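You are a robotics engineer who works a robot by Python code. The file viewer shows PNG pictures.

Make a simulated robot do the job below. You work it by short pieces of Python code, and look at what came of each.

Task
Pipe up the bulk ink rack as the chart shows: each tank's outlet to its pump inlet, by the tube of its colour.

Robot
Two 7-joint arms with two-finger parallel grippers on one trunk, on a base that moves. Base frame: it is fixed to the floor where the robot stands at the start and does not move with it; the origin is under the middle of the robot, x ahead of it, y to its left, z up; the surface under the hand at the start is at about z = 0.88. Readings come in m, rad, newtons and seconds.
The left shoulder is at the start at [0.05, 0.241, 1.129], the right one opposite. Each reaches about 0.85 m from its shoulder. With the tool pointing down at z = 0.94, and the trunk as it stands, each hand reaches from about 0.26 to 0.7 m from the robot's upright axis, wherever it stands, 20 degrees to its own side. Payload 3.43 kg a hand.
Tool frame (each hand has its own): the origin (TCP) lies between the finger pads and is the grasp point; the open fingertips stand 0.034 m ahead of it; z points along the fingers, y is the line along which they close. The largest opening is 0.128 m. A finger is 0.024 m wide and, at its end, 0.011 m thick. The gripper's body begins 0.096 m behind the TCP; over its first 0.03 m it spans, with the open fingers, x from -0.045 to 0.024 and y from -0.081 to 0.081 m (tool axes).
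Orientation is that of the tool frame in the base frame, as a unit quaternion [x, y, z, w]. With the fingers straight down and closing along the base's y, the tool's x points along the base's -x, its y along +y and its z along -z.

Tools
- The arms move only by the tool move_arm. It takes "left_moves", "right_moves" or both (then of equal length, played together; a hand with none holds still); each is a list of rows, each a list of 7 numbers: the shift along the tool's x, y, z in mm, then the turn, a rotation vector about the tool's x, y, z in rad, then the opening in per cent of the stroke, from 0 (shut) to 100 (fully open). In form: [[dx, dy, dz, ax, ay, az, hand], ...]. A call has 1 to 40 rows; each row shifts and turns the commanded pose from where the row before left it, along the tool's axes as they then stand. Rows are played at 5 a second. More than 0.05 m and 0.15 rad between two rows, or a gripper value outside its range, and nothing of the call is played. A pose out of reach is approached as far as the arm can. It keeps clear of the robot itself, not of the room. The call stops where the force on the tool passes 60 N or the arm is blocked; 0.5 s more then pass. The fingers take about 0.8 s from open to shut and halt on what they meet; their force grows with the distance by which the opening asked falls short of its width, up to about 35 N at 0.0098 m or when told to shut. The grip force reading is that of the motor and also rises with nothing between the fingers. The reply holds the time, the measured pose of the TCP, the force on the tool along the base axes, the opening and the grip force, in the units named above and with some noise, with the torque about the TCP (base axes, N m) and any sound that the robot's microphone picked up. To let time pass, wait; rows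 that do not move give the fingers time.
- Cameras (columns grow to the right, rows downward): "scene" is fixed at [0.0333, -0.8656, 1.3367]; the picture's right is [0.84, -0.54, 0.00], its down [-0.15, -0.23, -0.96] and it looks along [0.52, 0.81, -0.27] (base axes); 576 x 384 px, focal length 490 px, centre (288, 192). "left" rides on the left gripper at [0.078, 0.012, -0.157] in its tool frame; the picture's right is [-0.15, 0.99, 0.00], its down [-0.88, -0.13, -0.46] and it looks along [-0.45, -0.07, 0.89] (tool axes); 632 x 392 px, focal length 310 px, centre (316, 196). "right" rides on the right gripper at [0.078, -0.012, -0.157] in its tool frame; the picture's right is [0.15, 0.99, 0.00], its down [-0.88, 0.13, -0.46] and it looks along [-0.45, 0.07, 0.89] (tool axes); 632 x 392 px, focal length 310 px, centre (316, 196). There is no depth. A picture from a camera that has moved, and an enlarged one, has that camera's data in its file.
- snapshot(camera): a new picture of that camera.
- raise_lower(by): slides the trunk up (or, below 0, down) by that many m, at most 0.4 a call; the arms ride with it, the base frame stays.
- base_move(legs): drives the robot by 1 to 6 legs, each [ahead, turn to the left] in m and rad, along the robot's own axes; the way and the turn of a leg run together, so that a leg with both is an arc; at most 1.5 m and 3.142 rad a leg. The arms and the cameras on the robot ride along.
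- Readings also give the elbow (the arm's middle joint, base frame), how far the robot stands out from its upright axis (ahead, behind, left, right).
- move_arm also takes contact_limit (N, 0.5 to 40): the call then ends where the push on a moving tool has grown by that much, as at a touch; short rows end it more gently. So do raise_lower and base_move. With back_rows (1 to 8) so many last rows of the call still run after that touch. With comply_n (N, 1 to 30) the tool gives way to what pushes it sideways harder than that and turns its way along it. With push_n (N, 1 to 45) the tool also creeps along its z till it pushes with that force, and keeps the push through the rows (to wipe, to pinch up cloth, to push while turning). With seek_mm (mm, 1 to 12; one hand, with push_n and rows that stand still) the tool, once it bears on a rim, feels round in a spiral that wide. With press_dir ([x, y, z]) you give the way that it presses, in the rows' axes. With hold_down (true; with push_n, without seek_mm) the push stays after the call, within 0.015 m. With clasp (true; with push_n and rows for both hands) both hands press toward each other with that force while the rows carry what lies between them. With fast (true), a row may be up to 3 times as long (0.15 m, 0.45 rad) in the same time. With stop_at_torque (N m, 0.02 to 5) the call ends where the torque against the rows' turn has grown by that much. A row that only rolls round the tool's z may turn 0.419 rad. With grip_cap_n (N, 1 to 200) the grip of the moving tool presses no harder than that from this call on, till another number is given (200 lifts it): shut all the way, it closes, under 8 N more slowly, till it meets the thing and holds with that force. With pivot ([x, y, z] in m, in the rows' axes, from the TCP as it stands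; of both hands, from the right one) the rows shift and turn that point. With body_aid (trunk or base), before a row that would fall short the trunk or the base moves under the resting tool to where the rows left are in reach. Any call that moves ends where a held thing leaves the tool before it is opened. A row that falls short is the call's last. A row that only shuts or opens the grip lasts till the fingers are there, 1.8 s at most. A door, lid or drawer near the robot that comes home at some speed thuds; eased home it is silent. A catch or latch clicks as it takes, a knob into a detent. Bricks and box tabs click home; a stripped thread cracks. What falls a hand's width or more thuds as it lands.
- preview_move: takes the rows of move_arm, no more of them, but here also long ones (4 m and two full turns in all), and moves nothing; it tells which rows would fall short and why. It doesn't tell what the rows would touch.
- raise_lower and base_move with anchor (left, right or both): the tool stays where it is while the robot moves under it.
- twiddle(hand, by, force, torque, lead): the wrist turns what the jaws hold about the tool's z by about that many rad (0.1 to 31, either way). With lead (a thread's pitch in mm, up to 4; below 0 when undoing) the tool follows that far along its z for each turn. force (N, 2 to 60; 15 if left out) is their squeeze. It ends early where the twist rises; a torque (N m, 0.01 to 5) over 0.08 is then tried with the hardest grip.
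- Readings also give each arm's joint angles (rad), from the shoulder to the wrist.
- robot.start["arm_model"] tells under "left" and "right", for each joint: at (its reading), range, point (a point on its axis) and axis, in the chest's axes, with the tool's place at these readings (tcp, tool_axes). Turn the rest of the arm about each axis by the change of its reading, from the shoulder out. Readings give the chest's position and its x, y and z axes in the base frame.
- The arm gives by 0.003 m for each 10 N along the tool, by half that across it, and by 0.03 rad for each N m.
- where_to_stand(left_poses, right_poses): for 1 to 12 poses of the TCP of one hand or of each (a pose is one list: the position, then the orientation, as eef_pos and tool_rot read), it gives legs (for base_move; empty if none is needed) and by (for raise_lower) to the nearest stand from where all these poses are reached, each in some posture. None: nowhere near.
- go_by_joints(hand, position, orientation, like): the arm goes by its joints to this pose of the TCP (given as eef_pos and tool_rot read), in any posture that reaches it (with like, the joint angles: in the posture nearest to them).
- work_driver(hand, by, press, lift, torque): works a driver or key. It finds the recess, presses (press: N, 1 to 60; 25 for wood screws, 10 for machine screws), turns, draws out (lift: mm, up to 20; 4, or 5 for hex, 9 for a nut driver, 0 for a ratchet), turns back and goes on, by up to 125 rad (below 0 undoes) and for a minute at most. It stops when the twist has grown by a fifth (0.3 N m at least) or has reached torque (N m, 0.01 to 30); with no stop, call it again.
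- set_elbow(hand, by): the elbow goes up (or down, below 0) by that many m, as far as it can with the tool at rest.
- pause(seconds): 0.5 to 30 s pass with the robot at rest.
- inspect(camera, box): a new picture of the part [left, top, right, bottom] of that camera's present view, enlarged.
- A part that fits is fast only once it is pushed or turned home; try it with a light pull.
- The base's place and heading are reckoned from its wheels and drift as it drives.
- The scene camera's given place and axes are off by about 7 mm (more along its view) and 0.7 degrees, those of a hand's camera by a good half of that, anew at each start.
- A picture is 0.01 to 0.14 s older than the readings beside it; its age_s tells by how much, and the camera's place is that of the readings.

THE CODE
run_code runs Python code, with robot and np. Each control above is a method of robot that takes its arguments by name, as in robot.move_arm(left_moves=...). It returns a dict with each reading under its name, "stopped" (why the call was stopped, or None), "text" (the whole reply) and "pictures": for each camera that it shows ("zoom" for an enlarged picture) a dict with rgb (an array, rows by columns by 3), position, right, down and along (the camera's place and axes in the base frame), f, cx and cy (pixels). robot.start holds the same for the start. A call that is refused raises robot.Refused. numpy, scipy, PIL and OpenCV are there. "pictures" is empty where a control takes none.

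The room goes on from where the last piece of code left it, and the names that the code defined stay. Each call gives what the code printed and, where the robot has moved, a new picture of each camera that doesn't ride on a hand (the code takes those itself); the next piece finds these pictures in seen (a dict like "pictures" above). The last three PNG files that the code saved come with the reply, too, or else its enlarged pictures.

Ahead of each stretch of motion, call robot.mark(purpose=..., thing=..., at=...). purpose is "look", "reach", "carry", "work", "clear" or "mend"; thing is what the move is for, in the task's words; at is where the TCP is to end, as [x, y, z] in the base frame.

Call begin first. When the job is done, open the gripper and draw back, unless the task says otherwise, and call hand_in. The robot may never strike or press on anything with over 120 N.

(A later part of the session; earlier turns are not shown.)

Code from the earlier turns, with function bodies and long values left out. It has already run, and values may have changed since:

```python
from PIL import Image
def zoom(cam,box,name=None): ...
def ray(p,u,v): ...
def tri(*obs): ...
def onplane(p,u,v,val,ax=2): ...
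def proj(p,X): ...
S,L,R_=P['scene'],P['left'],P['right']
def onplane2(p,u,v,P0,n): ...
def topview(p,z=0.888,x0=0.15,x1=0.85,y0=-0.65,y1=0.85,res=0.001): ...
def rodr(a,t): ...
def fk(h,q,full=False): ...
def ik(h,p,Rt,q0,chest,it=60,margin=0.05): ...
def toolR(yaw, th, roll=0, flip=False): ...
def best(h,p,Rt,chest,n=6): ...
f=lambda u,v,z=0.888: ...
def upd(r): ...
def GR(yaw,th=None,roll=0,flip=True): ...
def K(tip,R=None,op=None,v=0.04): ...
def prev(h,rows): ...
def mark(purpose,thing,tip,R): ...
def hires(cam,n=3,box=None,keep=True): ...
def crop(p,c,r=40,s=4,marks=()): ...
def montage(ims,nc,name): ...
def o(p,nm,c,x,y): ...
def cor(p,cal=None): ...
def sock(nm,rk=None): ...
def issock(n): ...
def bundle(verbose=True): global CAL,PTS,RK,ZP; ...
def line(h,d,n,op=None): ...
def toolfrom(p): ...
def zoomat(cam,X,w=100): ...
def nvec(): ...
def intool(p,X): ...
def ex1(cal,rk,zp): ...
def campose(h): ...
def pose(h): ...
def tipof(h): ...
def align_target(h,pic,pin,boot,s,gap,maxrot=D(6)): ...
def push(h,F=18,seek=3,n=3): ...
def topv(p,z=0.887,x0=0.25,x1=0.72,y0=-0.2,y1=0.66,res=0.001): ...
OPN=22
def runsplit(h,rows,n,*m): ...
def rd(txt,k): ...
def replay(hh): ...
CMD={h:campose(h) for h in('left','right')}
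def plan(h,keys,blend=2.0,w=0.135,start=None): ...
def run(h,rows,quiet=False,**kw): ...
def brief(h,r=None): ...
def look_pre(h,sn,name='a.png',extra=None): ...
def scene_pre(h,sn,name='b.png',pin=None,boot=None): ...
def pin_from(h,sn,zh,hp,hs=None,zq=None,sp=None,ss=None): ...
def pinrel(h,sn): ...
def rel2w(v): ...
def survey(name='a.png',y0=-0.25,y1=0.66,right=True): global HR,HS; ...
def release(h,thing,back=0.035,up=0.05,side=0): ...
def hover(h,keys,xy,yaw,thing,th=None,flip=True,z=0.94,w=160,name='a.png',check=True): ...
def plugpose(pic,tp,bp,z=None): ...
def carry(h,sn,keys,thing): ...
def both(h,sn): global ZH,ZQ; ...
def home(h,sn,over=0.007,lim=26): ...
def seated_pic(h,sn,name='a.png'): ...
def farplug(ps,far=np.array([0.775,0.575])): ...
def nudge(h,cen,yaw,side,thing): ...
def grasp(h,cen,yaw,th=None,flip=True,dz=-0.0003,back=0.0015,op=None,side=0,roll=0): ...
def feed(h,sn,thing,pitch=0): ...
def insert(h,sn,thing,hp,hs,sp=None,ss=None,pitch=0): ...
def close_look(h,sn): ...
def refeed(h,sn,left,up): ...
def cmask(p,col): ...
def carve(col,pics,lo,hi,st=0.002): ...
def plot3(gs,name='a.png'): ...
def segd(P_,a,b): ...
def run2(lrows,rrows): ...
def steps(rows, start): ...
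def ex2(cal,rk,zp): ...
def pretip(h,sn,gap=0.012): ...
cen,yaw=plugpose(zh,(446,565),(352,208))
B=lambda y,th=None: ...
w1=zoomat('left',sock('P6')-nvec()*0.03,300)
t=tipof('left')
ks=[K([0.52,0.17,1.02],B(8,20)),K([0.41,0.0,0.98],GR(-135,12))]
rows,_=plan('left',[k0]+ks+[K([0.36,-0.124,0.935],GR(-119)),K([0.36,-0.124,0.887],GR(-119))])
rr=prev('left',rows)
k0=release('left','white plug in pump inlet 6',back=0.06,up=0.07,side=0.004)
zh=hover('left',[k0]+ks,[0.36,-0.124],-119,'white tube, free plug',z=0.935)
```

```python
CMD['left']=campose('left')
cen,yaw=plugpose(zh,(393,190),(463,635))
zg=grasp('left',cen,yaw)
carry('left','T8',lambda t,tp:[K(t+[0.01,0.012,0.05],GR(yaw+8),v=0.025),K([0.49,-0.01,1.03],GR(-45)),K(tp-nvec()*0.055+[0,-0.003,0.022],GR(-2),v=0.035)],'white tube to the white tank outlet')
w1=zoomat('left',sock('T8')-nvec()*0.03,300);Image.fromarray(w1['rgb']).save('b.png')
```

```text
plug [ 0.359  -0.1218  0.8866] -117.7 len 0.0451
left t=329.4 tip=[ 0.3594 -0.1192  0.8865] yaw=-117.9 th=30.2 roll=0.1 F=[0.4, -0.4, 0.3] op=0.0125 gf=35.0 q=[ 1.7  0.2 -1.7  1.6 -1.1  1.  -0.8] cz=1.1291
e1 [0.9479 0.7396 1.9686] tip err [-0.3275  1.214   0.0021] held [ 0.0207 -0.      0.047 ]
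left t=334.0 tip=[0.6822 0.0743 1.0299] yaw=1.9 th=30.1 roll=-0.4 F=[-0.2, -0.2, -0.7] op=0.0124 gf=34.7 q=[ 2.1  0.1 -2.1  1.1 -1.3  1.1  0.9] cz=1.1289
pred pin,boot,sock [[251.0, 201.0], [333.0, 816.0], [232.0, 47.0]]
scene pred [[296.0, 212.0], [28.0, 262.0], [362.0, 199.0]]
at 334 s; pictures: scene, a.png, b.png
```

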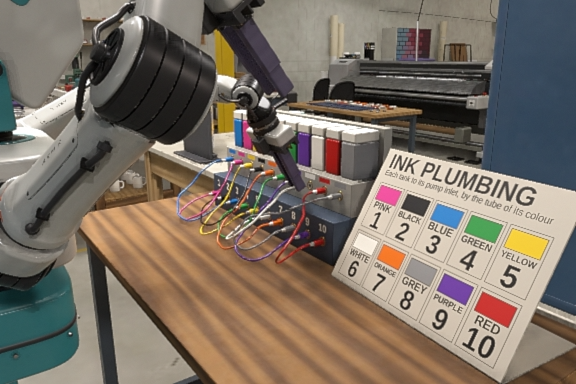

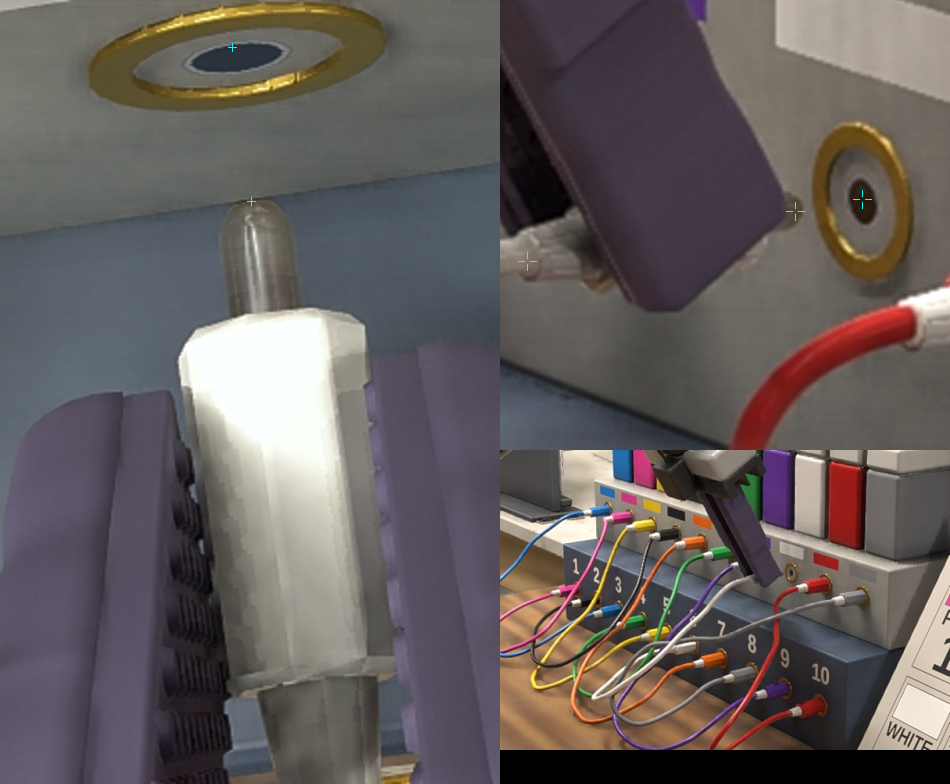

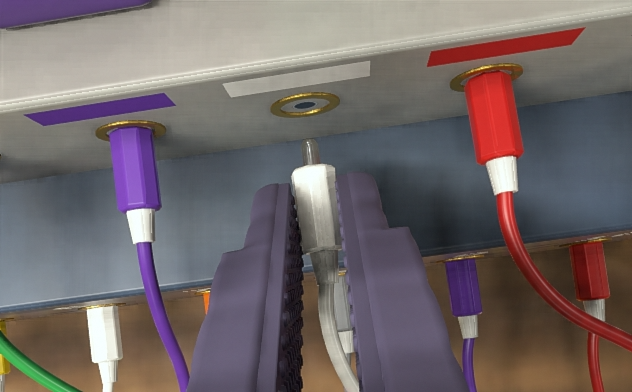

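```python
ok=insert('left','T8','white plug into the white tank outlet',(251,203),(237,58),(301,208),(363,201))
```

```text
pin rel sock: along -10.9 left 0.3 up 0.6
at mouth [-3.2405 -0.0175  0.5558]
fed [ 3.1989 -0.8551  0.5881] [-3.7, 0.9, -0.7] 
left t=337.9 tip=[0.7041 0.0739 1.0312] yaw=1.9 th=29.1 roll=-0.6 F=[-14.9, 2.9, 1.1] op=0.0124 gf=35.0 q=[ 2.   0.1 -2.1  0.9 -1.3  1.2  0.8] cz=1.1303
  >> heard: snap
home [11.0494 -0.7383  1.4735]
SNAP
at 338 s; pictures: scene, a.png
```

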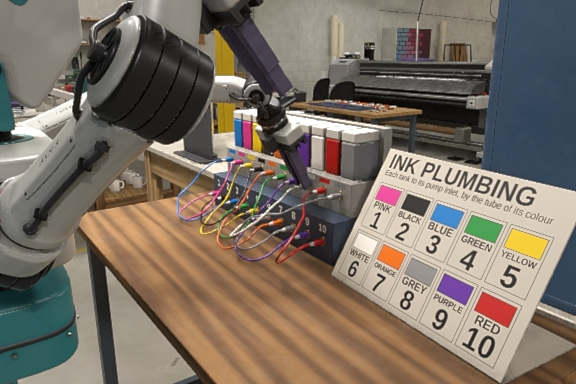

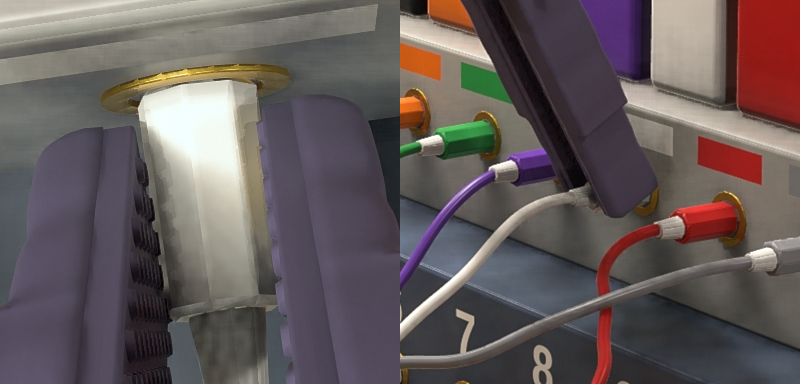

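```python
k0=release('left','white plug in the white tank outlet',back=0.04,up=0.05)
fin=K([0.50,0.21,1.15],GR(0,45),100,v=0.03);k0['op']=OPN
rows,_=plan('left',[k0,fin]);rows=steps(rows,OPN);rr=prev('left',rows);assert 'every row is in reach' in rr['text']
mark('clear','left hand away from the rack',fin['tip'],fin['R'])
run('left',rows)
HLf=hires('left',3,keep=False);Image.fromarray(HLf['rgb'][:760]).save('a.png')
HS=hires('scene',6,box=[170,140,360,270],keep=False);Image.fromarray(HS['rgb'][840:1620,1020:2160]).save('b.png')
```

```text
13 rows; every row is in reach
left t=342.1 tip=[0.499  0.2091 1.1498] yaw=-0.1 th=45.1 roll=-0.1 F=[0.2, -0.5, 0.0] op=0.1273 gf=0.1 q=[ 2.6  0.9 -2.   2.1 -1.5  1.3  1.2] cz=1.1286
at 342 s; pictures: scene, a.png, b.png
```

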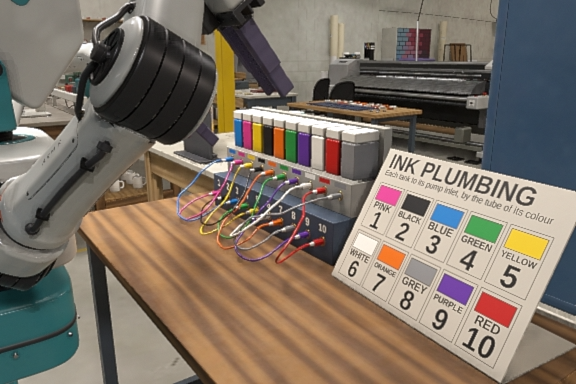

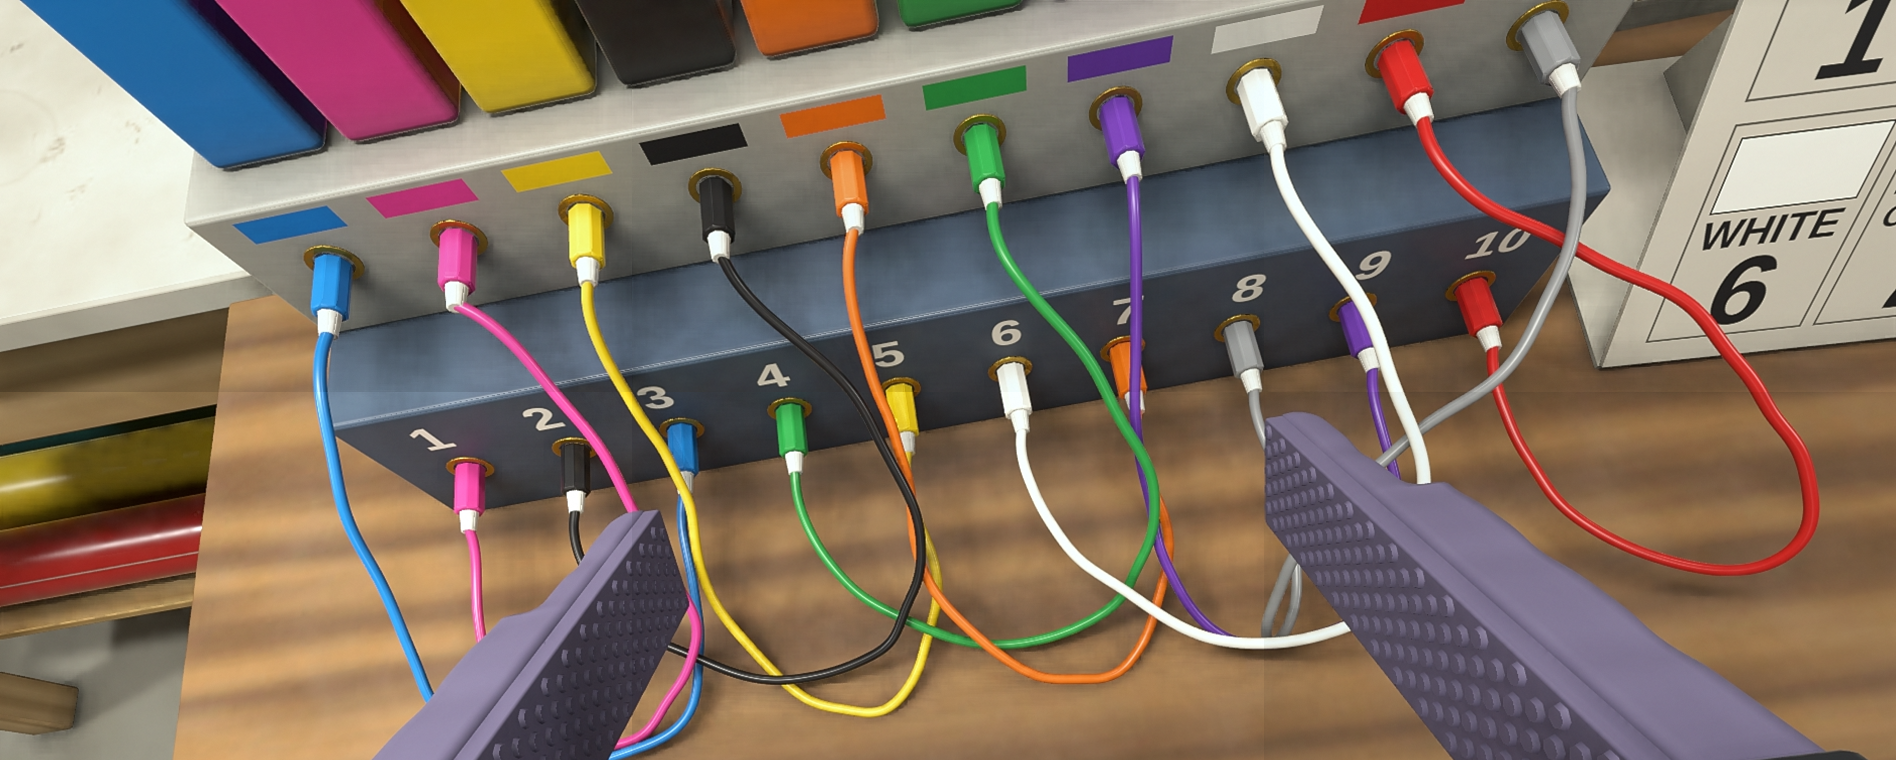

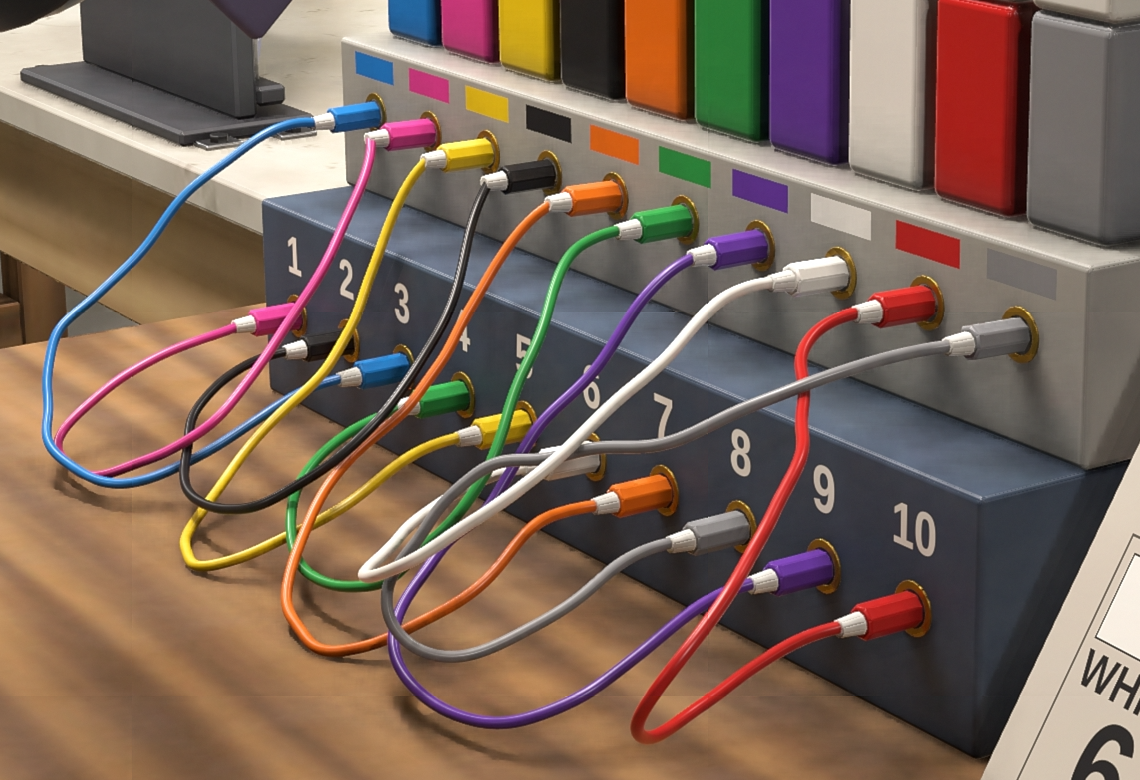

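```python
r=upd(robot.pause(seconds=4));brief('left',r)
H2=hires('left',4,keep=False);c=cor(H2);ims=[]
for row in 'TP':
    for k in range(1,11):
        s=sock(f'{row}{k}');ims.append(crop(H2,np.round(proj(c,s-nvec()*0.017)),72,1,[proj(c,s-nvec()*0.036)]))
montage(ims,10,'a.png')
b=robot.snapshot(camera='scene')['pictures']['scene']['rgb'].astype(int)
print('chart region change',np.abs(b[150:380,345:576].mean(2)/b[150:380,345:576].mean()-S['rgb'][150:380,345:576].mean(2)/S['rgb'][150:380,345:576].mean()).mean())
```

```text
left t=346.1 tip=[0.5001 0.2091 1.1494] yaw=-0.2 th=45.0 roll=-0.1 F=[0.1, 0.0, -0.2] op=0.1273 gf=0.0 q=[ 2.6  0.9 -2.   2.1 -1.5  1.3  1.2] cz=1.1286
chart region change 0.010914654922139213
at 346 s; pictures: scene, a.png
```

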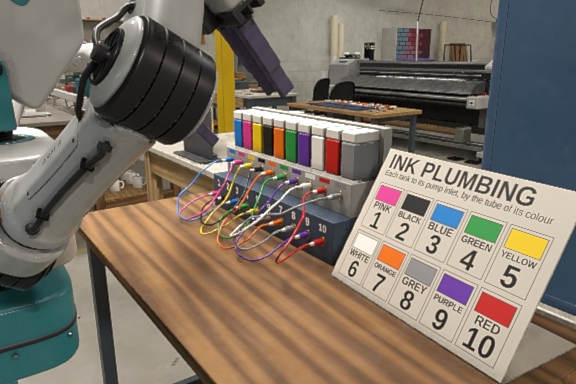

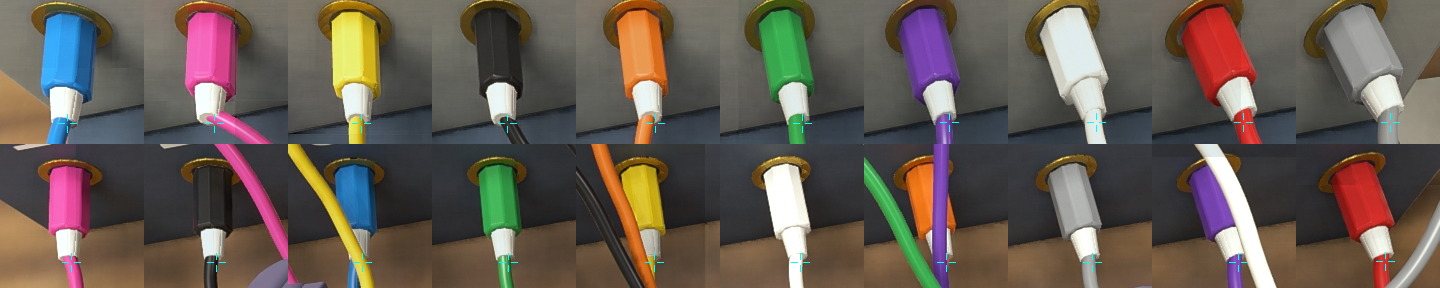

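Request:
hand_in()

```text
Handed in.
```

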